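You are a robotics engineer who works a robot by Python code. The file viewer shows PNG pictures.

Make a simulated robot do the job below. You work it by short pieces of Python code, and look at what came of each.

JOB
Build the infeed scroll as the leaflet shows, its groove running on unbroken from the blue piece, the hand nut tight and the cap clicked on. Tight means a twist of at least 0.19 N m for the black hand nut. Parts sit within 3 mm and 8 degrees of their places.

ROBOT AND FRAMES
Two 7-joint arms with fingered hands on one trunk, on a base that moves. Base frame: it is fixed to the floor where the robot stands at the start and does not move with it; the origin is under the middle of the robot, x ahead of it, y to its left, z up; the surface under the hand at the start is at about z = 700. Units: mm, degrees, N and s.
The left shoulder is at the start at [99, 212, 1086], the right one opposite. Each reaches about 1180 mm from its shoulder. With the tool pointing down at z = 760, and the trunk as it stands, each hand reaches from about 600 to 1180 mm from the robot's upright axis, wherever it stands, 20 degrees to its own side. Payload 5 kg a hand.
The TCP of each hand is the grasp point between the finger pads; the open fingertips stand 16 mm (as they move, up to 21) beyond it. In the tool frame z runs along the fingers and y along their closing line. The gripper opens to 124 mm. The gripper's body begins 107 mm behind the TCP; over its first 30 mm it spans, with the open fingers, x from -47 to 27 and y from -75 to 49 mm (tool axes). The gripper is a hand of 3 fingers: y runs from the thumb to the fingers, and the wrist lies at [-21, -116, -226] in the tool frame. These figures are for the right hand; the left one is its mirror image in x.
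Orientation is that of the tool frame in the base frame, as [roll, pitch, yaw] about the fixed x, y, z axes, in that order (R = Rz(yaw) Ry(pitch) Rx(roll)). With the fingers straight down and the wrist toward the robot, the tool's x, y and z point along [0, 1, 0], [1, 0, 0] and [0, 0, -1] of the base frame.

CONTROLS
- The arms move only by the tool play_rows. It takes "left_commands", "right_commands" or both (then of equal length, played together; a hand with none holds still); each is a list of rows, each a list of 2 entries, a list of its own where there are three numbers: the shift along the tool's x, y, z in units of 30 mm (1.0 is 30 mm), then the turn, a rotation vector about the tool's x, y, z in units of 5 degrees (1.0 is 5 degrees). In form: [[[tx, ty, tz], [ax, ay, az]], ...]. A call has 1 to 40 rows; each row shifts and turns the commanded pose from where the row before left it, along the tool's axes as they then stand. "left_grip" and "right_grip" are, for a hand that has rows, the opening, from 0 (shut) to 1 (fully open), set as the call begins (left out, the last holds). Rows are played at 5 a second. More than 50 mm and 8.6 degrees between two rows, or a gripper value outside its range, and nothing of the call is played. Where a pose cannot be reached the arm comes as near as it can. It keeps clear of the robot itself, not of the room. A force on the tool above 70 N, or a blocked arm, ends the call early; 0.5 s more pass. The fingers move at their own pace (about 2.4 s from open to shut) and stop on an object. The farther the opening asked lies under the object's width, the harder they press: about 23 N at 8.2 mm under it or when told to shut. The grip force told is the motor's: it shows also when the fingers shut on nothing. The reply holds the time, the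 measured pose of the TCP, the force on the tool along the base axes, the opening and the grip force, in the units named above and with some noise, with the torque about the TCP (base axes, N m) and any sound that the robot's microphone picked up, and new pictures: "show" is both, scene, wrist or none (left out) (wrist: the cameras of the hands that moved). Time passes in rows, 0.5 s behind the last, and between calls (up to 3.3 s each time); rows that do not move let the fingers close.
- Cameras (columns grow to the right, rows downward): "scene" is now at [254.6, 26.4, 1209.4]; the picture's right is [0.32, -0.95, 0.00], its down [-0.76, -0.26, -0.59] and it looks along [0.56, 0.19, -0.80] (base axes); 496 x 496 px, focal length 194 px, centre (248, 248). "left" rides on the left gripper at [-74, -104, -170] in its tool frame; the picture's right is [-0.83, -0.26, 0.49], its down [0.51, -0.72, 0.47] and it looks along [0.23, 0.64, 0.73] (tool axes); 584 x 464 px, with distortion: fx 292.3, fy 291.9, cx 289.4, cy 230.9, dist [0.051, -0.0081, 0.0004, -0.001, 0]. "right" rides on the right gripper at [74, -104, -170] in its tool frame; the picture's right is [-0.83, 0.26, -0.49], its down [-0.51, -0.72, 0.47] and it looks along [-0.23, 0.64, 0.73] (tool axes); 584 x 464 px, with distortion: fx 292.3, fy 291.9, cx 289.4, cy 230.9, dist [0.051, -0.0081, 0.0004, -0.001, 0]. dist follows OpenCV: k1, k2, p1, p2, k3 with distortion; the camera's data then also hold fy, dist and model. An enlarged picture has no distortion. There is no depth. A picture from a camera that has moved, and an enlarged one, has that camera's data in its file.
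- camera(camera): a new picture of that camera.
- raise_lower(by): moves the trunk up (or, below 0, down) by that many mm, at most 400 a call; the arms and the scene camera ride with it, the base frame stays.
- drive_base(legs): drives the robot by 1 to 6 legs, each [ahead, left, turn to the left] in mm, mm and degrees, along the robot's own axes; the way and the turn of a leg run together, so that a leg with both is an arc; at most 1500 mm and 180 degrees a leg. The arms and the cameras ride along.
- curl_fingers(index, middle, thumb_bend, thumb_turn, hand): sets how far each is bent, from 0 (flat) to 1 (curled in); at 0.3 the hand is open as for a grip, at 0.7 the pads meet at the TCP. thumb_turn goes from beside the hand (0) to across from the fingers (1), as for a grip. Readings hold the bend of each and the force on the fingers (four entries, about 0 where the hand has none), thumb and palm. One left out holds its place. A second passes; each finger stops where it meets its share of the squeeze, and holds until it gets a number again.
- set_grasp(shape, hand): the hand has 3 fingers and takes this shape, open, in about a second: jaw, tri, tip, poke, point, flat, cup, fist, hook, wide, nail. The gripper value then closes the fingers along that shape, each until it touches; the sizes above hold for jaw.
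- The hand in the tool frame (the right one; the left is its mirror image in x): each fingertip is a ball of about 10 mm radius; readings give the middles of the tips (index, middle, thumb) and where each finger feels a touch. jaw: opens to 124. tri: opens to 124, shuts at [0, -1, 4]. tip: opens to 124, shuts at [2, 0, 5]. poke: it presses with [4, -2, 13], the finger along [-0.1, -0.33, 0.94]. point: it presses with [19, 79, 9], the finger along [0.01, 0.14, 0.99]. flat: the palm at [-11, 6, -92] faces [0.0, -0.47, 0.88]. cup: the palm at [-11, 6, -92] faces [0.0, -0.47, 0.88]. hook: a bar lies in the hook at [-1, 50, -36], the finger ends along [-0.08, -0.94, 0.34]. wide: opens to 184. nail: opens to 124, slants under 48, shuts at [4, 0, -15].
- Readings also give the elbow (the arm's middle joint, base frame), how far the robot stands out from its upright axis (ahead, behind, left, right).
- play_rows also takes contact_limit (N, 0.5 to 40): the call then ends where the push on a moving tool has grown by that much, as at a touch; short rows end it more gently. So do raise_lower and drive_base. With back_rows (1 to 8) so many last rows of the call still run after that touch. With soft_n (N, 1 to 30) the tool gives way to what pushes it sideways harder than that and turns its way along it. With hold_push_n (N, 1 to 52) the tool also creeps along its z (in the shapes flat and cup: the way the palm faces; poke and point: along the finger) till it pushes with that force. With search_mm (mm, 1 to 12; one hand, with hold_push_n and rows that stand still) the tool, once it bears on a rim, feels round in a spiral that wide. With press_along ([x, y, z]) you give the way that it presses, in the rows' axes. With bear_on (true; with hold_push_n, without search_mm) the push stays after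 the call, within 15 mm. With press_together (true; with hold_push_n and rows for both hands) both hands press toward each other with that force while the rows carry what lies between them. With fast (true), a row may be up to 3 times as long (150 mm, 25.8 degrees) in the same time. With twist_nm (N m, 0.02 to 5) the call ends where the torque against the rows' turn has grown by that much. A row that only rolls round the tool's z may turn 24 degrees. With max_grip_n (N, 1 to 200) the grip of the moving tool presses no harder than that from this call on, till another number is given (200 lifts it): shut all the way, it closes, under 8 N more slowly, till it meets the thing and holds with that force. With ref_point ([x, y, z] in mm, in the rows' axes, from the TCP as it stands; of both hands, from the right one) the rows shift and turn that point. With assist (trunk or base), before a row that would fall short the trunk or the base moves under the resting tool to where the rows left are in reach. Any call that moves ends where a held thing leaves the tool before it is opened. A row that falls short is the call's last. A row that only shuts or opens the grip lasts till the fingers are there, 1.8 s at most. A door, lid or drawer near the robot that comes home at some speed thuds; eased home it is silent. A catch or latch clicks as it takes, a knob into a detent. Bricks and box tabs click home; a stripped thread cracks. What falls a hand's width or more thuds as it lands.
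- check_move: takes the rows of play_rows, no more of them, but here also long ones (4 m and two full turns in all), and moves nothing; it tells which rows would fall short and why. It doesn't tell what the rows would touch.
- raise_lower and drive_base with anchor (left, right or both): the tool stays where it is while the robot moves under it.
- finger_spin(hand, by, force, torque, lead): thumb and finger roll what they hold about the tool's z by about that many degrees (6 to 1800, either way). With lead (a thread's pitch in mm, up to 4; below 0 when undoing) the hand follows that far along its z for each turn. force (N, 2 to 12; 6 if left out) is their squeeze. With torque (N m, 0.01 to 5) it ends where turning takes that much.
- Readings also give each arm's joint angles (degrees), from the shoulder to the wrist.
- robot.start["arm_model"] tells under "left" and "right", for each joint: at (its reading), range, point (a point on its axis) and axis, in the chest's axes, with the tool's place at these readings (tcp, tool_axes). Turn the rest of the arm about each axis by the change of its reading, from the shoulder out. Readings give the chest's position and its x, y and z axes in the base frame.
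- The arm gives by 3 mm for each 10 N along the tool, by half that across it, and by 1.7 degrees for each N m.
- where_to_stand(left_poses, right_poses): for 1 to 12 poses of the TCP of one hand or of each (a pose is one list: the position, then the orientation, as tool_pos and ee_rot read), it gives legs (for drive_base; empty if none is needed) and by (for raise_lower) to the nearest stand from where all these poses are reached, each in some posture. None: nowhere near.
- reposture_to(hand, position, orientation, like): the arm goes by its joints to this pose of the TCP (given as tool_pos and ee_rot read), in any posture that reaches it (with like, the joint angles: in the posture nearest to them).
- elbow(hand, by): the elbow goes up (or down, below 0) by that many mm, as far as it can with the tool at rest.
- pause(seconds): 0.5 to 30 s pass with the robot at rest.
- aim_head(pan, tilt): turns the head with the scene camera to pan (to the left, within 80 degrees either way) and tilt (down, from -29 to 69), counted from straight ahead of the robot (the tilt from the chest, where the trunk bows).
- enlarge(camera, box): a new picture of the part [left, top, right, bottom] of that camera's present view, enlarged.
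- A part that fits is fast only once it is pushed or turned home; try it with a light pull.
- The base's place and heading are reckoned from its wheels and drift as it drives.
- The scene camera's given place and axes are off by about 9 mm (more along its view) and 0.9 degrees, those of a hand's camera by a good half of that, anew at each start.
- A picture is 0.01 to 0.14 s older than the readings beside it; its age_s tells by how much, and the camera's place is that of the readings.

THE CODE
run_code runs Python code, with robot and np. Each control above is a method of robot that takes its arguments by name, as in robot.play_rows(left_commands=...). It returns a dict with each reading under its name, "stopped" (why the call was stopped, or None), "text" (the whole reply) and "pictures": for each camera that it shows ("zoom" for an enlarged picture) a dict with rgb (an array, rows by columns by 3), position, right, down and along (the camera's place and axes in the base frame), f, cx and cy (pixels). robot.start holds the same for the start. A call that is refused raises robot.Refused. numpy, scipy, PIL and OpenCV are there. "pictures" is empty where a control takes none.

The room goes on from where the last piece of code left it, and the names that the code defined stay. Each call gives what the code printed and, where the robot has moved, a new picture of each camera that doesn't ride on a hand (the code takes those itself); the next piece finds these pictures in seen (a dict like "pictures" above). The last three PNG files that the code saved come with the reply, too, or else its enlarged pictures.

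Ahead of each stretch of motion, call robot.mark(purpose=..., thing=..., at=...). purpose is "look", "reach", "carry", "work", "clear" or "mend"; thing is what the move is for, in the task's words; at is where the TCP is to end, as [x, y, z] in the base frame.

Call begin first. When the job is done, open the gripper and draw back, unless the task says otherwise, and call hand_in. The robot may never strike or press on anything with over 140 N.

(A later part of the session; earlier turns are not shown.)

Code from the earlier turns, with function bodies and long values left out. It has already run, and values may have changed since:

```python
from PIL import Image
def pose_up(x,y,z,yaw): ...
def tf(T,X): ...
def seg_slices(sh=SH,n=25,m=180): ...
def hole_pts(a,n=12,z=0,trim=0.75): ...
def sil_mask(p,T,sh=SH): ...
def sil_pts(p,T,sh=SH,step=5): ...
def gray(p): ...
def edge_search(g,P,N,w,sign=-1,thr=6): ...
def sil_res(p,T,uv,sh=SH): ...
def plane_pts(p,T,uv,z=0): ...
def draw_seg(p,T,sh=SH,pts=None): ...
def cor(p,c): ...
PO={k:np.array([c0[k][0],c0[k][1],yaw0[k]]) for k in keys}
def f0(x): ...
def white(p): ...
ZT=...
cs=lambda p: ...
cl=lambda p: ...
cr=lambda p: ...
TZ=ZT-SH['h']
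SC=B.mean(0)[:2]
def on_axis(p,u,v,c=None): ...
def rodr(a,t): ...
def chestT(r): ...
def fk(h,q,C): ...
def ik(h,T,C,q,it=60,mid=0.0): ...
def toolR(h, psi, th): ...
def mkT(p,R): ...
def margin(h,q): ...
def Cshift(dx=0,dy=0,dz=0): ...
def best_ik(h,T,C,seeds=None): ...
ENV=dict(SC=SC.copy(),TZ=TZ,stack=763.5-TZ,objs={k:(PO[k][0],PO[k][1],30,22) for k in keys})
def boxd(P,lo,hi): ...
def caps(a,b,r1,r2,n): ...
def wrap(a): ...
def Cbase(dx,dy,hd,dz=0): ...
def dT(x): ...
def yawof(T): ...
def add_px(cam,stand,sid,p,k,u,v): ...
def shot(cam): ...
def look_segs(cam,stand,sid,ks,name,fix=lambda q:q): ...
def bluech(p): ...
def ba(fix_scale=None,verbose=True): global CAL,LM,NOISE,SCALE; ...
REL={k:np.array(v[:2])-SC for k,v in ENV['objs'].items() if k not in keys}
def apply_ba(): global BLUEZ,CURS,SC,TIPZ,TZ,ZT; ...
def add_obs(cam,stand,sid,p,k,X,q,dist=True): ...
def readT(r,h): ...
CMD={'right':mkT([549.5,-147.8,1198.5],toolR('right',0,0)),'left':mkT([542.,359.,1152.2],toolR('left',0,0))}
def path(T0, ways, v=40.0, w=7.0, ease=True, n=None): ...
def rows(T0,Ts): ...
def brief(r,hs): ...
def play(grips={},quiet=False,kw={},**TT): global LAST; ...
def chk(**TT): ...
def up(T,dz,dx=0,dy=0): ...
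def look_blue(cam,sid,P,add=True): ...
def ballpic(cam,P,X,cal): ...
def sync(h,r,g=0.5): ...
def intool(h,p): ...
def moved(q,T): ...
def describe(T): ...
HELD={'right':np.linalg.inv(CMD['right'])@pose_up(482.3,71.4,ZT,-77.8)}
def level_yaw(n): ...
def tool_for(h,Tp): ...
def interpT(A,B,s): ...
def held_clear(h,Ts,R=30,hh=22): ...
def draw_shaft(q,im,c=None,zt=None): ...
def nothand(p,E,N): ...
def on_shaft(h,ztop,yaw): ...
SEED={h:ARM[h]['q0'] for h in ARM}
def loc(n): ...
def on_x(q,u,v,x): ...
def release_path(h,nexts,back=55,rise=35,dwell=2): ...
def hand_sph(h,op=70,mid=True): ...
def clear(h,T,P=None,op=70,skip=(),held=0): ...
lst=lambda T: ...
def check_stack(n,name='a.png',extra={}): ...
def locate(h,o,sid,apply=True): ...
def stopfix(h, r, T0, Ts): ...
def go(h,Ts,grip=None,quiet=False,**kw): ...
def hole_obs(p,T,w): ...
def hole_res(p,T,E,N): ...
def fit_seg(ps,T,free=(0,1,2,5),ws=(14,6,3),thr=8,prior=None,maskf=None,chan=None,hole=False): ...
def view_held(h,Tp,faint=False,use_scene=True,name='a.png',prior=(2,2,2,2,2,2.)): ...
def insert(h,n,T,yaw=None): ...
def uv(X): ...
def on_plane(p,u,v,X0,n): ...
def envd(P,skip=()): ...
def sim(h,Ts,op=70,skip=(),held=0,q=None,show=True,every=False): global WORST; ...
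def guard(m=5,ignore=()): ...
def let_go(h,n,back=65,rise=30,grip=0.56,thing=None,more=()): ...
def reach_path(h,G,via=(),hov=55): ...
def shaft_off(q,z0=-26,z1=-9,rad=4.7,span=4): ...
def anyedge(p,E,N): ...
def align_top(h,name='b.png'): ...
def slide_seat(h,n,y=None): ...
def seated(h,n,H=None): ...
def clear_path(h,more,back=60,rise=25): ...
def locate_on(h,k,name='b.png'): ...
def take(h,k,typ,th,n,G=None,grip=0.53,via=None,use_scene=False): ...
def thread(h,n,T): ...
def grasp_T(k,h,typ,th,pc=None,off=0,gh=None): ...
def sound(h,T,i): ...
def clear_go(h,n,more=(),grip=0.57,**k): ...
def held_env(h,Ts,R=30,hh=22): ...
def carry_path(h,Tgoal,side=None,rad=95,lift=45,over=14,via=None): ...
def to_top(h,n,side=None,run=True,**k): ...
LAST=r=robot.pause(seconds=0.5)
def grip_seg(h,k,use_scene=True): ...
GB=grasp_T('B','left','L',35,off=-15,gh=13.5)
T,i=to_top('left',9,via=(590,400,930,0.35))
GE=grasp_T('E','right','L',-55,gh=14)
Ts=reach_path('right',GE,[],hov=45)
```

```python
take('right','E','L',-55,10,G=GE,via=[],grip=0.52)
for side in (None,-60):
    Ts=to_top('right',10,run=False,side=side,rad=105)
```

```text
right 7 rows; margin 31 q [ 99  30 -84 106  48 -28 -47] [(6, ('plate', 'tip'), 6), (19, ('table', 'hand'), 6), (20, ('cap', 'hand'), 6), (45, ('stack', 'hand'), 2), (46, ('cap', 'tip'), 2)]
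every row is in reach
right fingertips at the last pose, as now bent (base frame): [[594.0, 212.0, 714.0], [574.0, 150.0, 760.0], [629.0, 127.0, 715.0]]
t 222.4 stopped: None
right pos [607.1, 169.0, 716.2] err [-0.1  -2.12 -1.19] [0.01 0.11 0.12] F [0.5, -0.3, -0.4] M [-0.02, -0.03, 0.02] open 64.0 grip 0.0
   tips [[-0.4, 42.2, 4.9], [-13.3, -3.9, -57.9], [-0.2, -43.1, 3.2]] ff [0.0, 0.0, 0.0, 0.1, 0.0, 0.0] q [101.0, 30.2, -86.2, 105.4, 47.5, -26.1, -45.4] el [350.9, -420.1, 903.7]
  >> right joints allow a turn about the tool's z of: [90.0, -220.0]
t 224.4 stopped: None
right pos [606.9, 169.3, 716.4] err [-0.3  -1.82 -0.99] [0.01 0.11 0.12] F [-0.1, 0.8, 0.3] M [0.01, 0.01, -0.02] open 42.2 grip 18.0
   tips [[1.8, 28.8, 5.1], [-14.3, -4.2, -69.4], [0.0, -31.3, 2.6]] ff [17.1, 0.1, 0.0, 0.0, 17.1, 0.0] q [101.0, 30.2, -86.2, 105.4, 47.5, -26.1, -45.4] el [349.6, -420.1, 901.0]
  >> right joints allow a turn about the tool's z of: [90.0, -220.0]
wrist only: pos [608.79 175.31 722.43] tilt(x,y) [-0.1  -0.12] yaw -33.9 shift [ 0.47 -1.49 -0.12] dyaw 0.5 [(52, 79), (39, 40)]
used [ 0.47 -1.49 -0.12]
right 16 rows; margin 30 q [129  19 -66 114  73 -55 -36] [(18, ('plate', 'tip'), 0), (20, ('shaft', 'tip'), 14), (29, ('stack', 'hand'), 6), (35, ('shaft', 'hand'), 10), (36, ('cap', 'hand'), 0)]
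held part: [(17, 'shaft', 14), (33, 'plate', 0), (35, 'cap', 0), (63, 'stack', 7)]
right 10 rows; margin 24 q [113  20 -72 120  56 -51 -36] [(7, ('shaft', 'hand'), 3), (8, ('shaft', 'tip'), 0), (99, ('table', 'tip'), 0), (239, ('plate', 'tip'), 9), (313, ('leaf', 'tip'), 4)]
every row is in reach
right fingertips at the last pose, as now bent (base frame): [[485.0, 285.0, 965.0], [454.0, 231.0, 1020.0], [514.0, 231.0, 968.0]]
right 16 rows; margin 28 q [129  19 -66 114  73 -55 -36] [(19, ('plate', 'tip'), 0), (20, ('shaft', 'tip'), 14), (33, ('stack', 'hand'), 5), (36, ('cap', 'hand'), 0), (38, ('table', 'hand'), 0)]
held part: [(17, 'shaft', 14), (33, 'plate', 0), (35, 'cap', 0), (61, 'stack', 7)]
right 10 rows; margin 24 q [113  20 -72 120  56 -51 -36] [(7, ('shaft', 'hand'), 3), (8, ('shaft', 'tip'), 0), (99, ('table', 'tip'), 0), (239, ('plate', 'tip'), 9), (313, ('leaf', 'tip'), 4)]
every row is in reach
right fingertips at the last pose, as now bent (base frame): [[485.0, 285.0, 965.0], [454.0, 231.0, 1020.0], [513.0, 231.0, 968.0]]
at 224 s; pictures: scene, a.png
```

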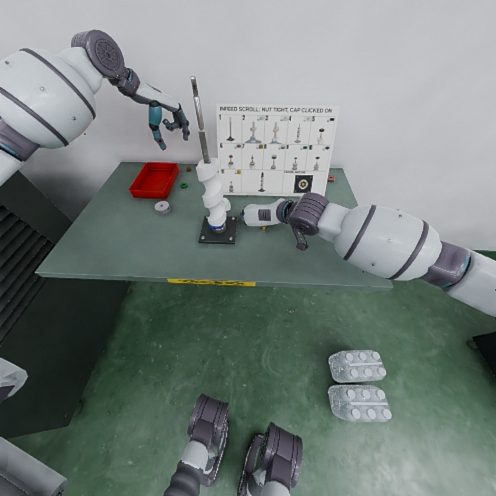

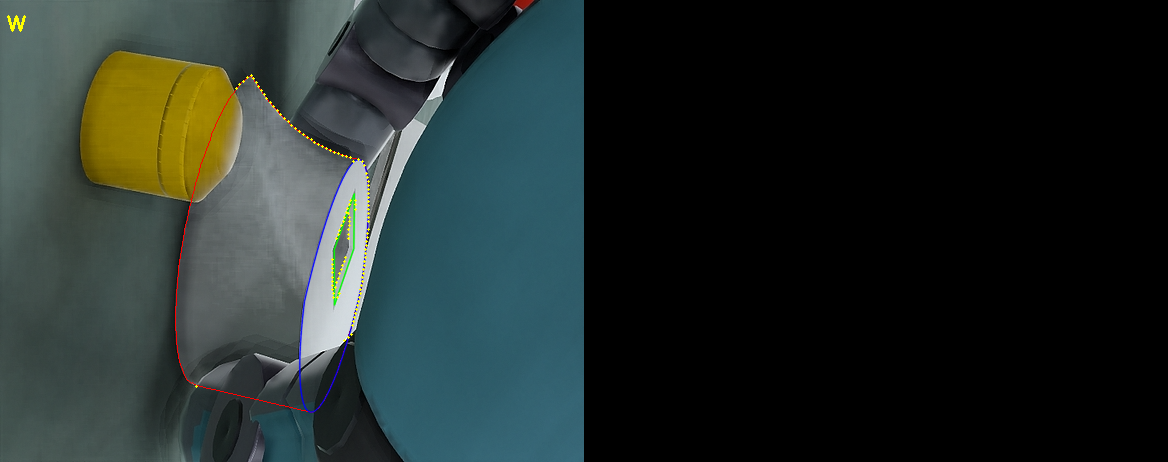

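```python
T,i=to_top('right',10,rad=105);sound('right',T,i)
r=thread('right',10,T);NST=10;apply_ba()
GD=grasp_T('D','right','G',35,gh=14)
W=interpT(CMD['right'],GD,0.1);W[:3,3]=[480,145,950]
A=clear_path('right',[W],rise=10);q=sim('right',A,op=69,skip=('stack',))
W2=interpT(CMD['right'],GD,0.8);W2[:3,3]=[590,200,850]
W3=up(GD,80,5,-15)
B=path(W,[W2,W3,up(GD,45),up(GD,8)])+[up(GD,3),GD];sim('right',B,op=66,skip=('D',),q=q,every=True);chk(right=A+B)
```

```text
right 16 rows; margin 30 q [129  19 -66 114  73 -55 -36] [(18, ('plate', 'tip'), 0), (20, ('shaft', 'tip'), 14), (29, ('stack', 'hand'), 6), (35, ('shaft', 'hand'), 10), (36, ('cap', 'hand'), 0)]
held part: [(17, 'shaft', 14), (33, 'plate', 0), (35, 'cap', 0), (63, 'stack', 7)]
right 10 rows; margin 24 q [113  20 -72 120  56 -51 -36] [(7, ('shaft', 'hand'), 3), (8, ('shaft', 'tip'), 0), (99, ('table', 'tip'), 0), (239, ('plate', 'tip'), 9), (313, ('leaf', 'tip'), 4)]
every row is in reach
right fingertips at the last pose, as now bent (base frame): [[485.0, 285.0, 965.0], [454.0, 231.0, 1020.0], [514.0, 231.0, 968.0]]
t 228.1 stopped: None
right pos [496.6, 258.5, 1135.3] err [ 2.48 -1.55  0.09] [0.13 0.03 0.16] F [0.5, 0.0, -0.7] M [0.01, -0.02, 0.05] open 42.2 grip 17.4
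   tips [[1.8, 28.8, 5.1], [-13.0, -3.1, -71.3], [0.0, -31.3, 2.6]] ff [17.1, 0.0, 0.0, 0.0, 17.0, 0.1] q [136.1, 21.5, -74.9, 114.0, 76.1, -46.7, -33.4] el [408.2, -354.9, 1172.5]
  >> right joints allow a turn about the tool's z of: [150.0, -180.0]
wrist pos [ 495.5   264.38 1140.26] tilt(x,y) [ 0.12 -0.18] yaw -28.8 [(103, 112)] 
scene pos [ 495.51  265.16 1139.94] tilt(x,y) [ 0.19 -0.11] yaw -28.1 [(145, 163)] shaft off 0.30 width 8.7
wrist shaft off -0.32 width 9.2
used [-0.02  0.28 -0.22] pos [ 495.29  264.66 1140.03] tilt(x,y) [ 0.15 -0.15] yaw -28.6 dyaw -0.2
t 232.9 stopped: None
right pos [495.9, 258.1, 1024.4] err [ 1.73 -1.65 -0.89] [-0.22 -0.11  0.07] F [-1.2, 0.2, 0.0] M [-0.02, -0.02, 0.01] open 42.1 grip 17.9
   tips [[1.8, 28.8, 5.1], [-13.0, -3.1, -71.3], [0.0, -31.3, 2.6]] ff [17.4, 0.0, 0.1, 0.0, 17.1, 0.0] q [127.6, 22.6, -80.3, 118.4, 62.8, -43.6, -29.5] el [414.4, -363.0, 1106.8]
  >> right joints allow a turn about the tool's z of: [170.0, -200.0]
t 234.1 stopped: None
right pos [496.6, 257.5, 974.9] err [ 2.43 -2.25 -0.64] [-0.22 -0.11  0.07] F [0.3, -0.8, 0.8] M [0.0, 0.01, -0.01] open 42.2 grip 17.9
   tips [[1.8, 28.8, 5.1], [-13.0, -3.1, -71.3], [1.4, -32.0, 2.2]] ff [17.5, 0.1, 0.0, 0.1, 17.3, 0.0] q [123.5, 22.9, -82.6, 119.3, 56.8, -42.1, -28.2] el [412.4, -364.1, 1072.4]
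  >> right joints allow a turn about the tool's z of: [180.0, -210.0]
t 235.3 stopped: stopped in row 2 (right hand): the force on the tool changed by as much as was asked; the commanded pose now lies on the row's line, as far along as the tool got
right pos [495.5, 257.0, 968.2] err [ 1.33 -2.75  4.66] [-0.22 -0.11  0.07] F [0.0, 0.0, -0.3] M [0.02, -0.02, 0.04] open 42.1 grip 18.5
   tips [[1.8, 28.8, 5.1], [-13.0, -3.1, -71.3], [1.4, -32.0, 2.2]] ff [17.5, 0.0, 0.1, 0.1, 17.2, 0.0] q [122.9, 22.9, -82.8, 119.4, 56.0, -42.1, -28.2] el [412.1, -364.5, 1064.2]
  >> right joints allow a turn about the tool's z of: [180.0, -210.0]
  >> stopped in row 2 (right hand): the force on the tool changed by as much as was asked; the commanded pose now lies on the row's line, as far along as the tool got
seat 973.1548774673048 wanted 974.490167730045
seat 973.1548774673048 wanted 974.490167730045
right 8 rows; margin 15 q [116  36 -76 128  62 -45 -27] [(7, ('shaft', 'hand'), 0), (24, ('shaft', 'tip'), 2), (99, ('table', 'tip'), 0), (221, ('cap', 'tip'), 7), (236, ('plate', 'tip'), 5)]
0 [485. 147. 946.] [115  36 -75 127  62 -46 -25] [(40, 'stack', 'tip'), (60, 'shaft', 'tip'), (99, 'table', 'tip')]
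1 [494. 152. 938.] [113  34 -74 125  63 -47 -20] [(32, 'stack', 'tip'), (52, 'shaft', 'tip'), (99, 'table', 'tip')]
2 [503. 156. 929.] [112  33 -73 123  63 -48 -16] [(26, 'stack', 'tip'), (46, 'shaft', 'tip'), (99, 'table', 'tip')]
3 [512. 161. 921.] [111  32 -72 120  64 -49 -12] [(21, 'stack', 'tip'), (41, 'shaft', 'tip'), (99, 'table', 'tip')]
4 [521. 166. 913.] [110  31 -71 118  65 -50  -8] [(17, 'stack', 'tip'), (37, 'shaft', 'tip'), (99, 'table', 'tip')]
5 [530. 170. 904.] [109  29 -71 116  66 -51  -4] [(17, 'stack', 'tip'), (37, 'shaft', 'tip'), (99, 'table', 'tip')]
6 [539. 175. 896.] [108  28 -70 113  67 -52   0] [(19, 'stack', 'hand'), (39, 'shaft', 'hand'), (99, 'table', 'tip')]
7 [549. 179. 888.] [107  27 -69 110  68 -53   4] [(26, 'stack', 'hand'), (46, 'shaft', 'hand'), (99, 'table', 'tip')]
8 [558. 184. 879.] [106  26 -69 108  69 -53   8] [(36, 'stack', 'hand'), (56, 'shaft', 'hand'), (99, 'table', 'tip')]
9 [567. 188. 871.] [105  25 -68 105  70 -54  12] [(48, 'stack', 'hand'), (68, 'shaft', 'hand'), (99, 'table', 'tip')]
10 [576. 193. 863.] [104  24 -68 102  71 -55  15] [(62, 'stack', 'hand'), (82, 'shaft', 'hand'), (99, 'table', 'tip')]
11 [585. 198. 854.] [104  23 -67 100  72 -55  19] [(75, 'stack', 'tip'), (95, 'shaft', 'tip'), (99, 'table', 'tip')]
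12 [594. 212. 843.] [103  21 -67  96  73 -55  23] [(68, 'stack', 'tip'), (88, 'shaft', 'tip'), (99, 'table', 'tip')]
13 [603. 237. 828.] [102  18 -67  92  73 -55  27] [(54, 'stack', 'tip'), (74, 'shaft', 'tip'), (93, 'plate', 'tip')]
14 [611. 262. 813.] [101  14 -67  87  73 -55  31] [(46, 'stack', 'tip'), (66, 'shaft', 'tip'), (79, 'leaf', 'tip')]
15 [618. 287. 793.] [100  11 -67  82  73 -54  34] [(39, 'stack', 'cam'), (54, 'leaf', 'tip'), (59, 'shaft', 'cam')]
16 [615. 301. 758.] [ 98  10 -68  81  72 -52  33] [(28, 'stack', 'cam'), (34, 'plate', 'tip'), (36, 'leaf', 'tip')]
17 [615. 301. 735.] [ 97  10 -69  79  71 -51  32] [(17, 'plate', 'tip'), (25, 'leaf', 'tip'), (27, 'stack', 'cam')]
18 [615. 301. 726.] [ 96  10 -69  79  71 -50  32] [(13, 'plate', 'tip'), (21, 'leaf', 'tip'), (27, 'stack', 'cam')]
19 [615. 301. 721.] [ 96  10 -69  79  71 -50  31] [(12, 'plate', 'tip'), (18, 'leaf', 'tip'), (27, 'stack', 'cam')]
20 [615. 301. 718.] [ 96   9 -69  79  71 -50  31] [(12, 'plate', 'tip'), (17, 'leaf', 'tip'), (24, 'table', 'hand')]
right 21 rows; margin 17 q [ 96   9 -69  79  71 -50  31] [(12, ('plate', 'tip'), 19), (16, ('stack', 'tip'), 5), (17, ('leaf', 'tip'), 20), (18, ('stack', 'hand'), 6), (24, ('table', 'hand'), 20)]
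every row is in reach
right fingertips at the last pose, as now bent (base frame): [[636.0, 320.0, 713.0], [645.0, 257.0, 768.0], [589.0, 281.0, 715.0]]
at 235 s; pictures: scene, b.png
```

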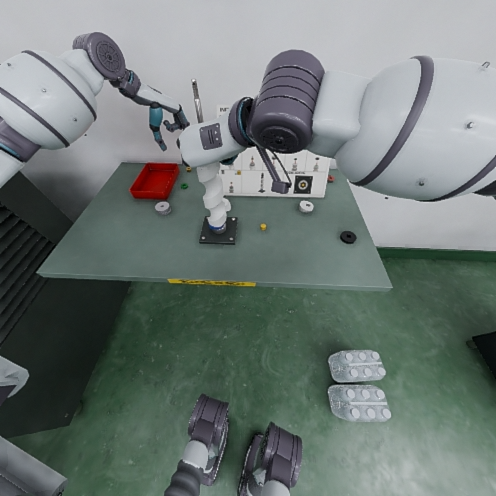

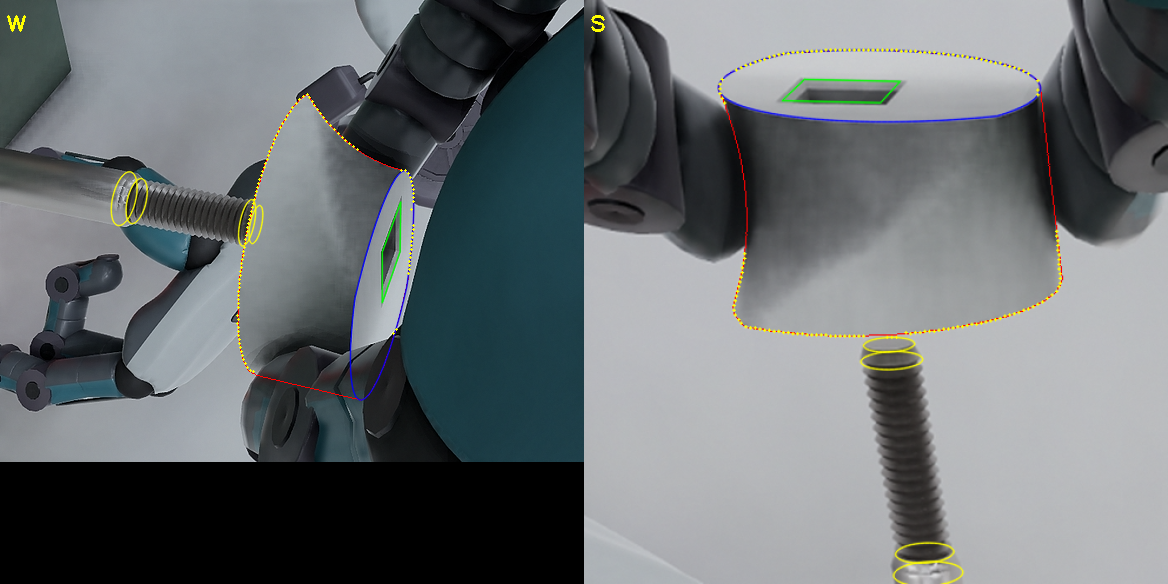

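```python
W[:3,3]=[485,132,950];W2[:3,3]=[603,188,850]
clear_go('right',10,[W],rise=10)
check_stack(10,'c.png')
GD=grasp_T('D','right','G',35,gh=14)
take('right','D','G',35,11,G=GD,via=[W2,up(GD,85,5,-15)])
for side,via in ((None,None),(-10,(615,270,950,.5))):
    Ts=to_top('right',11,run=False,side=side,rad=100,via=via)
```

```text
right 8 rows; margin 15 q [116  38 -76 128  64 -44 -29] [(7, ('shaft', 'hand'), 0), (24, ('shaft', 'tip'), 2), (99, ('table', 'tip'), 0), (221, ('cap', 'tip'), 7), (236, ('plate', 'tip'), 5)]
every row is in reach
right fingertips at the last pose, as now bent (base frame): [[479.0, 158.0, 948.0], [450.0, 106.0, 1007.0], [500.0, 101.0, 944.0]]
t 238.6 stopped: None
right pos [487.0, 130.2, 948.9] err [ 2.  -1.8 -1.1] [-0.05  0.35  0.24] F [0.5, -0.7, -0.7] M [0.02, -0.01, -0.03] open 70.7 grip 0.1
   tips [[0.0, 45.0, 5.6], [-13.1, -4.1, -56.8], [-0.3, -46.8, 3.9]] ff [0.0, 0.0, 0.0, 0.1, 0.0, 0.0] q [120.3, 39.1, -80.7, 128.0, 64.8, -40.0, -27.5] el [350.0, -487.3, 1050.5]
  >> right joints allow a turn about the tool's z of: [170.0, -220.0]
right 21 rows; margin 17 q [ 98  10 -72  79  73 -48  32] [(12, ('plate', 'tip'), 19), (17, ('leaf', 'tip'), 20), (24, ('table', 'hand'), 20), (27, ('stack', 'cam'), 16), (32, ('stack', 'tip'), 4)]
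every row is in reach
right fingertips at the last pose, as now bent (base frame): [[649.0, 330.0, 713.0], [639.0, 263.0, 756.0], [577.0, 273.0, 714.0]]
t 243.0 stopped: None
right pos [614.9, 300.2, 717.9] err [ 0.34 -1.1   0.15] [ 0.08  0.06 -0.06] F [-0.8, -0.6, -0.8] M [0.04, 0.0, -0.01] open 64.7 grip 0.1
   tips [[0.2, 42.4, 5.4], [-13.1, -4.1, -56.8], [0.7, -44.0, 4.1]] ff [0.1, 0.0, 0.1, 0.0, 0.0, 0.0] q [101.6, 11.5, -78.4, 78.7, 77.2, -42.9, 33.5] el [391.9, -273.6, 895.1]
  >> right joints allow a turn about the tool's z of: [140.0, -90.0]
t 244.8 stopped: None
right pos [615.0, 300.2, 718.0] err [ 0.44 -1.1   0.25] [ 0.08  0.06 -0.06] F [-0.1, 0.4, 0.4] M [-0.01, -0.02, -0.01] open 40.5 grip 18.2
   tips [[1.9, 29.1, 5.1], [-13.3, -5.7, -68.0], [0.5, -32.1, 2.0]] ff [16.9, 0.1, 0.0, 0.0, 16.8, 0.0] q [101.6, 11.5, -78.4, 78.7, 77.2, -43.0, 33.5] el [391.9, -273.6, 895.1]
  >> right joints allow a turn about the tool's z of: [140.0, -90.0]
wrist only: pos [605.22 299.38 723.55] tilt(x,y) [0.6  0.33] yaw 71.4 shift [-1.1   0.85  1.01] dyaw 0.8 [(115, 115), (40, 40)]
used [-1.1   0.85  1.01]
right 15 rows; margin 33 q [127  16 -63 103  78 -70  71] [(15, ('shaft', 'tip'), 14), (26, ('stack', 'cam'), 2), (27, ('plate', 'tip'), 0), (30, ('leaf', 'tip'), 0), (37, ('stack', 'tip'), 6)]
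held part: [(18, 'shaft', 13), (26, 'plate', 0), (41, 'leaf', 0), (46, 'stack', 7)]
right 10 rows; margin 35 q [116  19 -69 109  67 -64  72] [(2, ('shaft', 'tip'), 0), (99, ('table', 'tip'), 0), (254, ('leaf', 'tip'), 9)]
every row is in reach
right fingertips at the last pose, as now bent (base frame): [[530.0, 282.0, 988.0], [524.0, 218.0, 1039.0], [476.0, 251.0, 988.0]]
right 16 rows; margin 34 q [127  16 -63 103  78 -70  71] [(15, ('shaft', 'tip'), 15), (26, ('plate', 'tip'), 0), (28, ('stack', 'cam'), 0), (29, ('leaf', 'tip'), 0), (46, ('stack', 'tip'), 3)]
held part: [(18, 'shaft', 14), (26, 'plate', 0), (41, 'leaf', 0), (48, 'stack', 7)]
right 10 rows; margin 35 q [116  19 -69 109  67 -64  72] [(2, ('shaft', 'tip'), 0), (99, ('table', 'tip'), 0), (254, ('leaf', 'tip'), 9)]
every row is in reach
right fingertips at the last pose, as now bent (base frame): [[530.0, 282.0, 988.0], [524.0, 219.0, 1039.0], [476.0, 251.0, 988.0]]
at 245 s; pictures: scene, c.png, a.png
```

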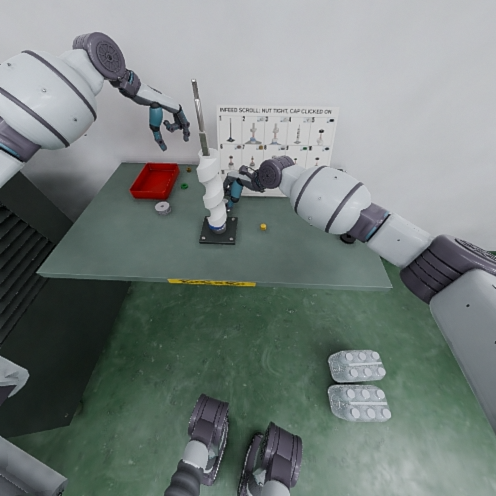

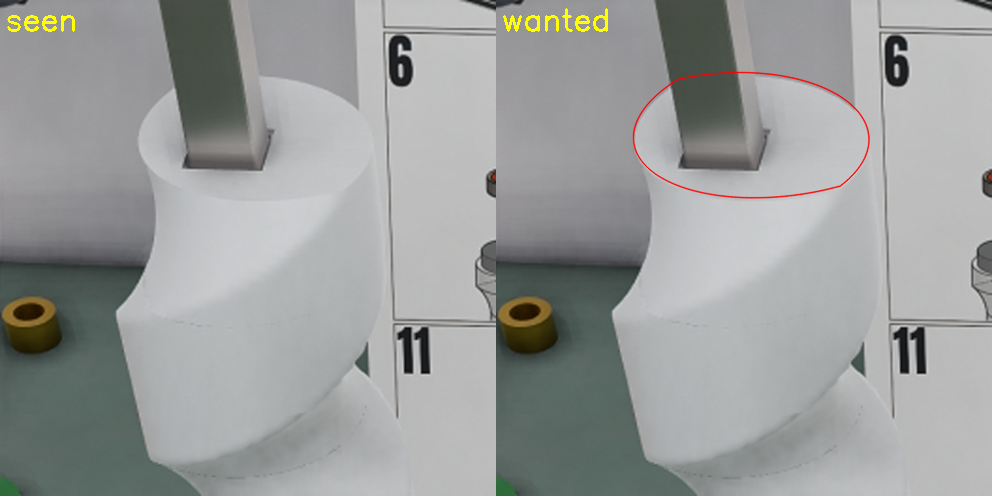

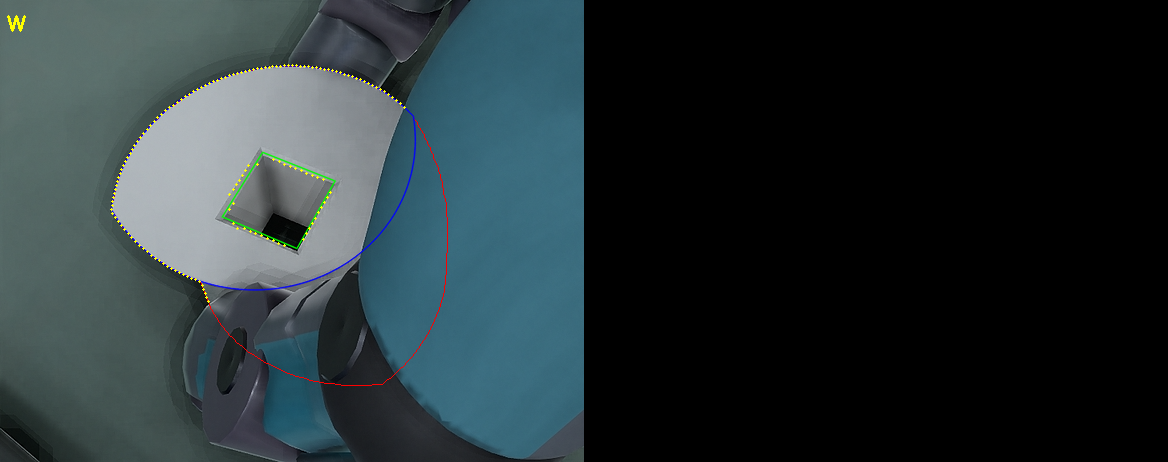

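```python
T,i=to_top('right',11,rad=100);sound('right',T,i)
r=thread('right',11,T);NST=11;apply_ba()
clear_go('right',11,back=70,rise=10)
check_stack(11,'c.png')
GG=grasp_T('G','right','G',-55,gh=14);W=interpT(CMD['right'],GG,0.9);W[2,3]=815
take('right','G','G',-55,12,G=GG,via=[W])
Ts=to_top('right',12,run=False)
```

```text
right 15 rows; margin 33 q [127  16 -63 103  78 -70  71] [(15, ('shaft', 'tip'), 14), (26, ('stack', 'cam'), 2), (27, ('plate', 'tip'), 0), (30, ('leaf', 'tip'), 0), (37, ('stack', 'tip'), 6)]
held part: [(18, 'shaft', 13), (26, 'plate', 0), (41, 'leaf', 0), (46, 'stack', 7)]
right 10 rows; margin 35 q [116  19 -69 109  67 -64  72] [(2, ('shaft', 'tip'), 0), (99, ('table', 'tip'), 0), (254, ('leaf', 'tip'), 9)]
every row is in reach
right fingertips at the last pose, as now bent (base frame): [[530.0, 282.0, 988.0], [524.0, 218.0, 1039.0], [476.0, 251.0, 988.0]]
t 248.3 stopped: None
right pos [505.3, 264.2, 1135.5] err [ 0.4  -0.5   0.96] [-0.3   0.15  0.29] F [0.6, 0.3, -0.2] M [-0.03, -0.03, 0.04] open 40.3 grip 18.3
   tips [[1.9, 29.1, 5.1], [-12.8, -3.0, -71.2], [0.5, -32.1, 2.0]] ff [16.8, 0.0, 0.1, 0.1, 16.9, 0.0] q [129.5, 17.4, -66.8, 102.9, 80.6, -66.8, 71.5] el [420.3, -324.7, 1131.2]
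  >> right joints allow a turn about the tool's z of: [150.0, -200.0]
wrist pos [ 495.31  264.4  1140.4 ] tilt(x,y) [0.08 0.07] yaw 61.7 [(107, 107), (40, 40)] 
scene pos [ 495.65  264.61 1140.45] tilt(x,y) [0.18 0.53] yaw 61.7 [(122, 147)] shaft off 0.45 width 8.7
used [ 0.22 -0.35  0.29] pos [ 495.53  264.03 1140.54] tilt(x,y) [0.12 0.23] yaw 61.7 dyaw 0.1
t 255.1 stopped: stopped in row 7 (right hand): the force on the tool changed by as much as was asked; the commanded pose now lies on the row's line, as far along as the tool got
right pos [505.0, 264.6, 990.1] err [ 0.3  -0.46  4.38] [-0.23  0.14  0.09] F [1.1, -0.6, 0.5] M [0.02, -0.02, 0.03] open 41.7 grip 18.4
   tips [[1.2, 28.6, 4.9], [-12.8, -3.0, -71.2], [1.3, -31.6, 3.3]] ff [18.4, 0.0, 0.0, 0.0, 17.9, 0.0] q [119.8, 20.3, -73.6, 109.1, 68.9, -59.4, 74.2] el [413.5, -346.3, 1042.1]
  >> right joints allow a turn about the tool's z of: [150.0, -210.0]
  >> stopped in row 7 (right hand): the force on the tool changed by as much as was asked; the commanded pose now lies on the row's line, as far along as the tool got
seat 995.8659397968255 wanted 996.490167730045
right 6 rows; margin 35 q [118  26 -70 109  74 -60  66] [(14, ('shaft', 'tip'), 0), (99, ('table', 'tip'), 0), (244, ('leaf', 'tip'), 4)]
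every row is in reach
right fingertips at the last pose, as now bent (base frame): [[560.0, 219.0, 996.0], [557.0, 155.0, 1050.0], [507.0, 189.0, 997.0]]
t 258.0 stopped: None
right pos [535.9, 202.0, 998.1] err [-0.33 -0.57 -2.22] [-0.14  0.19  0.19] F [-0.3, -0.8, 0.0] M [0.01, 0.01, -0.03] open 70.2 grip 0.0
   tips [[0.0, 45.1, 5.1], [-13.9, -4.0, -56.7], [0.5, -46.3, 3.3]] ff [0.0, 0.0, 0.0, 0.1, 0.0, 0.0] q [119.2, 26.7, -71.6, 108.8, 74.8, -58.6, 66.5] el [399.1, -396.3, 1046.0]
  >> right joints allow a turn about the tool's z of: [160.0, -210.0]
right 21 rows; margin 35 q [104  42 -88 101  60 -18 -54] [(19, ('table', 'hand'), 20), (33, ('disc', 'cam'), 20), (47, ('stack', 'tip'), 0), (53, ('leaf', 'tip'), 20), (67, ('shaft', 'tip'), 0)]
every row is in reach
right fingertips at the last pose, as now bent (base frame): [[695.0, 45.0, 715.0], [664.0, -13.0, 761.0], [714.0, -44.0, 716.0]]
t 262.6 stopped: None
right pos [701.0, -0.8, 717.8] err [ 0.1  -1.44  0.41] [-0.2  -0.15  0.16] F [-0.4, 0.6, 0.4] M [0.03, 0.0, -0.01] open 65.5 grip 0.1
   tips [[0.5, 42.1, 5.2], [-13.9, -4.0, -56.7], [0.0, -44.0, 4.7]] ff [0.0, 0.0, 0.1, 0.0, 0.1, 0.1] q [111.3, 42.1, -97.5, 100.6, 53.8, -13.5, -43.6] el [320.5, -504.5, 986.5]
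  >> right joints allow a turn about the tool's z of: [110.0, -220.0]
t 264.6 stopped: None
right pos [701.0, -0.9, 717.8] err [ 0.1  -1.54  0.41] [-0.2  -0.15  0.16] F [0.3, -1.0, 0.6] M [0.02, 0.02, 0.04] open 42.8 grip 18.5
   tips [[1.4, 29.3, 5.6], [-13.7, -3.2, -70.3], [0.0, -33.1, 2.9]] ff [17.0, 0.1, 0.0, 0.0, 16.9, 0.0] q [111.3, 42.1, -97.5, 100.6, 53.9, -13.5, -43.6] el [320.5, -504.5, 986.5]
  >> right joints allow a turn about the tool's z of: [110.0, -220.0]
wrist only: pos [704.63  -9.51 723.01] tilt(x,y) [-0.29 -1.49] yaw 135.9 shift [-1.26 -2.88  0.46] dyaw 0.3 [(66, 86), (3, 29)]
used [-1.26 -2.88  0.46]
right 17 rows; margin 30 q [133  18 -71 113  74 -52 -34] [(16, ('shaft', 'tip'), 16), (38, ('table', 'hand'), 0), (45, ('shaft', 'hand'), 11), (47, ('disc', 'cam'), 0), (62, ('leaf', 'tip'), 0)]
held part: [(18, 'shaft', 15), (38, 'leaf', 0), (103, 'stack', 10), (125, 'disc', 0)]
right 10 rows; margin 26 q [119  19 -73 118  60 -52 -33] [(0, ('shaft', 'tip'), 0), (99, ('table', 'tip'), 0), (283, ('plate', 'tip'), 9), (316, ('leaf', 'tip'), 6)]
every row is in reach
right fingertips at the last pose, as now bent (base frame): [[477.0, 299.0, 1007.0], [446.0, 246.0, 1063.0], [506.0, 244.0, 1011.0]]
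at 265 s; pictures: scene, b.png, c.png, a.png
```

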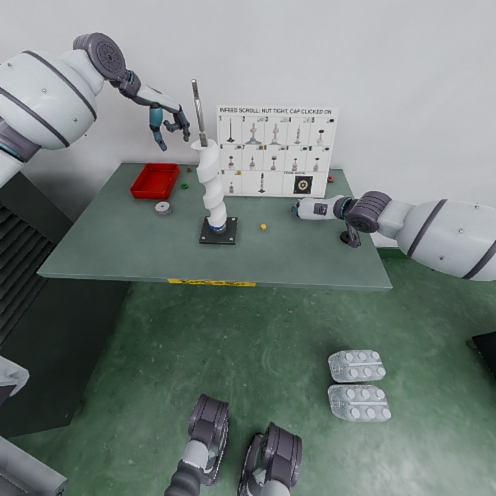

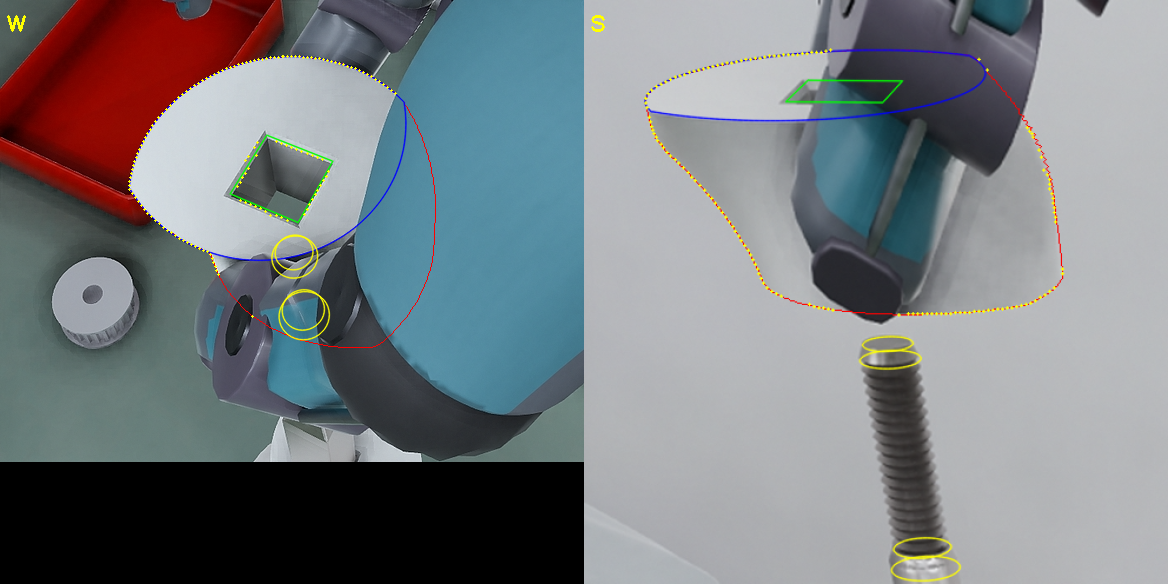

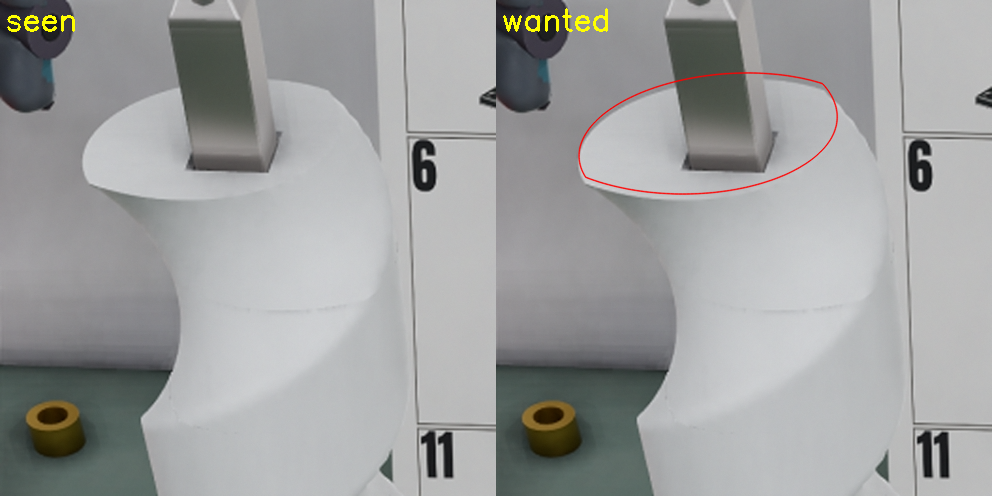

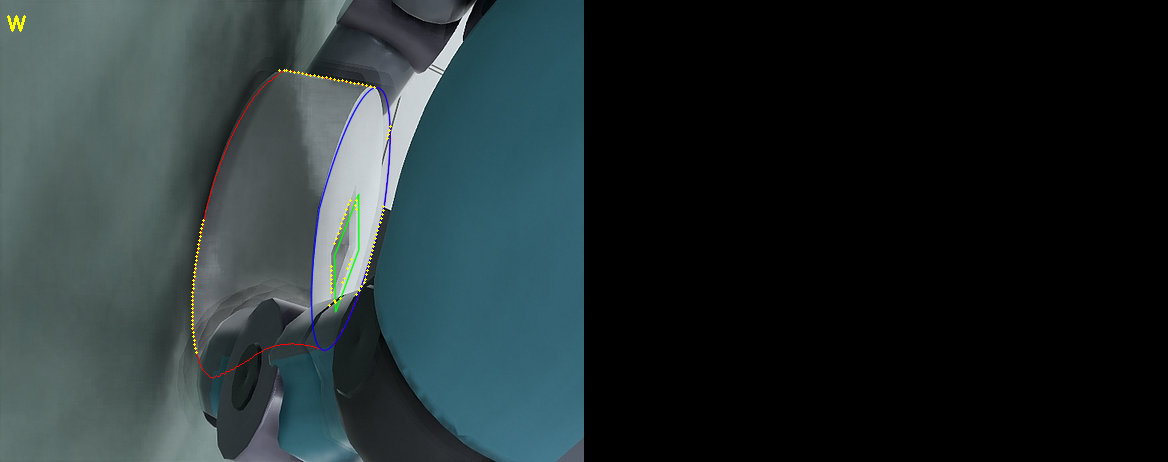

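```python
CMD['right']=GG.copy()
HELD['right']=np.linalg.inv(GG)@pose_up(PO['G'][0],PO['G'][1]-1,ZT-0.3,PO['G'][2])
T,i=to_top('right',12)
```

```text
right 17 rows; margin 29 q [132  19 -71 114  73 -51 -33] [(17, ('shaft', 'tip'), 16), (38, ('table', 'hand'), 0), (47, ('shaft', 'hand'), 11), (48, ('disc', 'cam'), 0), (64, ('leaf', 'tip'), 0)]
held part: [(18, 'shaft', 15), (37, 'leaf', 0), (103, 'stack', 10), (125, 'disc', 0)]
right 10 rows; margin 25 q [118  19 -73 119  59 -51 -33] [(1, ('shaft', 'tip'), 0), (99, ('table', 'tip'), 0), (283, ('plate', 'tip'), 9), (317, ('leaf', 'tip'), 6)]
every row is in reach
right fingertips at the last pose, as now bent (base frame): [[477.0, 297.0, 1009.0], [446.0, 243.0, 1063.0], [506.0, 243.0, 1011.0]]
t 268.5 stopped: None
right pos [489.0, 271.2, 1133.6] err [ 0.76  0.24 -1.78] [0.   0.23 0.09] F [-0.3, -0.3, -0.7] M [-0.01, 0.01, 0.02] open 42.8 grip 18.0
   tips [[1.4, 29.3, 5.6], [-12.5, -2.7, -70.4], [0.0, -33.1, 2.9]] ff [16.9, 0.0, 0.0, 0.0, 16.6, 0.0] q [147.3, 21.8, -87.3, 114.1, 78.1, -35.4, -27.8] el [382.5, -357.3, 1256.6]
  >> right joints allow a turn about the tool's z of: [150.0, -180.0]
wrist pos [ 495.79  264.61 1140.06] tilt(x,y) [0.22 0.3 ] yaw 152.0 [(112, 131)] 
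scene pos [ 494.5   267.18 1139.01] tilt(x,y) [0.38 0.29] yaw 152.3 [(129, 151)] shaft off 0.30 width 8.7
wrist shaft off -2.72 width 9.8
used [-1.55  1.96 -1.01] pos [ 493.76  266.34 1139.23] tilt(x,y) [0.28 0.29] yaw 152.1 dyaw 0.5
at 269 s; pictures: scene, b.png
```

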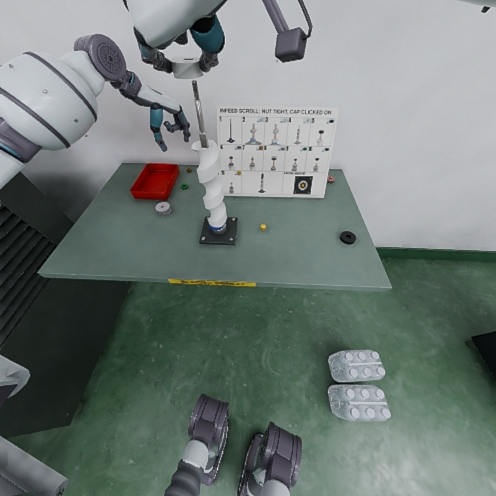

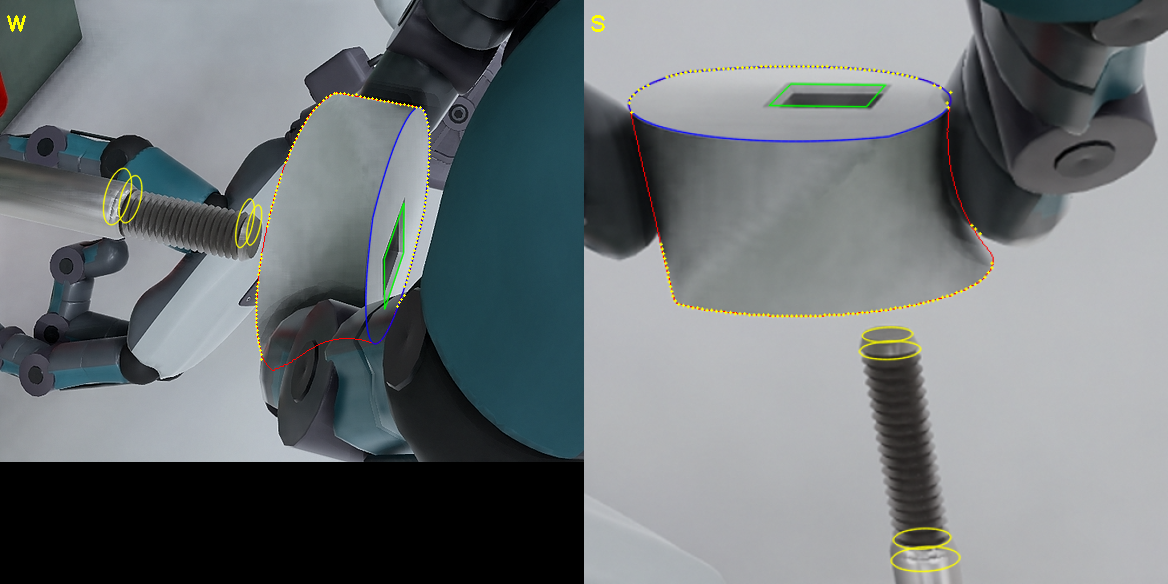

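```python
sound('right',T,i)
r=thread('right',12,T);NST=12;apply_ba()
Ps=shot('scene');Pl=shot('left')
Image.fromarray(Pl['rgb']).resize((1168,928),Image.LANCZOS).save('a.png')
for k in REL: print(k,ENV['objs'][k],uv(np.r_[ENV['objs'][k][:2],TZ]))
C=chestT(LAST)
for dz in (0,100,200):
    Cz=C.copy();Cz[2,3]+=dz
    print(dz,[(h[0],psi,round(best_ik(h,mkT([SC[0],SC[1],1135],toolR(h,psi,0)),Cz,[LAST[h+'_joint angles'],SEED[h]])[0]),round(best_ik(h,mkT([SC[0],SC[1],1035],toolR(h,psi,0)),Cz,[LAST[h+'_joint angles'],SEED[h]])[0])) for h,psi in (('right',30),('right',60),('right',90),('right',110),('left',0),('left',-30),('left',-60))])
```

```text
t 274.4 stopped: stopped in row 7 (right hand): the force on the tool changed by as much as was asked; the commanded pose now lies on the row's line, as far along as the tool got
right pos [489.8, 267.4, 1011.9] err [-0.06 -1.67  2.97] [ 0.05 -0.11 -0.01] F [0.9, -0.2, 0.6] M [0.02, 0.02, 0.0] open 42.6 grip 17.9
   tips [[1.4, 29.3, 5.6], [-12.5, -2.7, -70.4], [0.0, -33.1, 2.9]] ff [17.2, 0.0, 0.1, 0.0, 16.7, 0.0] q [137.1, 22.2, -91.3, 119.0, 57.4, -34.6, -17.9] el [407.9, -356.5, 1169.2]
  >> right joints allow a turn about the tool's z of: [170.0, -210.0]
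  >> stopped in row 7 (right hand): the force on the tool changed by as much as was asked; the commanded pose now lies on the row's line, as far along as the tool got
seat 1016.4597994828466 wanted 1018.490167730045
nut (np.float64(810.1341642113873), np.float64(459.4884467360532), 20, 16) [357.61  96.41   0.  ]
green (np.float64(670.6022448199133), np.float64(503.2192961080166), 15, 8) [236.53 178.4    0.  ]
bear (np.float64(925.1564680246211), np.float64(-72.09562225755752), 19, 12) [ 315.03 -445.8     0.  ]
disc (np.float64(609.0739567500578), np.float64(-159.15052240267534), 25, 12) [ -12.74 -438.35    0.  ]
brass (np.float64(779.9293682498218), np.float64(542.6787601924859), 10, 12) [352.59 184.78   0.  ]
pul (np.float64(519.5782650120863), np.float64(504.643091203848), 24, 20) [ 92.29 223.16   0.  ]
cap (np.float64(556.6986371534041), np.float64(124.48980061687323), 9, 16) [  18.6  -151.63    0.  ]
0 [('r', 30, 26, 29), ('r', 60, 32, 34), ('r', 90, 30, 33), ('r', 110, 27, 30), ('l', 0, 16, 15), ('l', -30, 25, 20), ('l', -60, 26, 28)]
100 [('r', 30, 29, 32), ('r', 60, 34, 35), ('r', 90, 33, 35), ('r', 110, 30, 32), ('l', 0, 15, 11), ('l', -30, 20, 16), ('l', -60, 28, 25)]
200 [('r', 30, 32, 32), ('r', 60, 35, 36), ('r', 90, 35, 36), ('r', 110, 32, 33), ('l', 0, 11, 10), ('l', -30, 16, 15), ('l', -60, 25, 24)]
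at 274 s; pictures: scene, a.png
```

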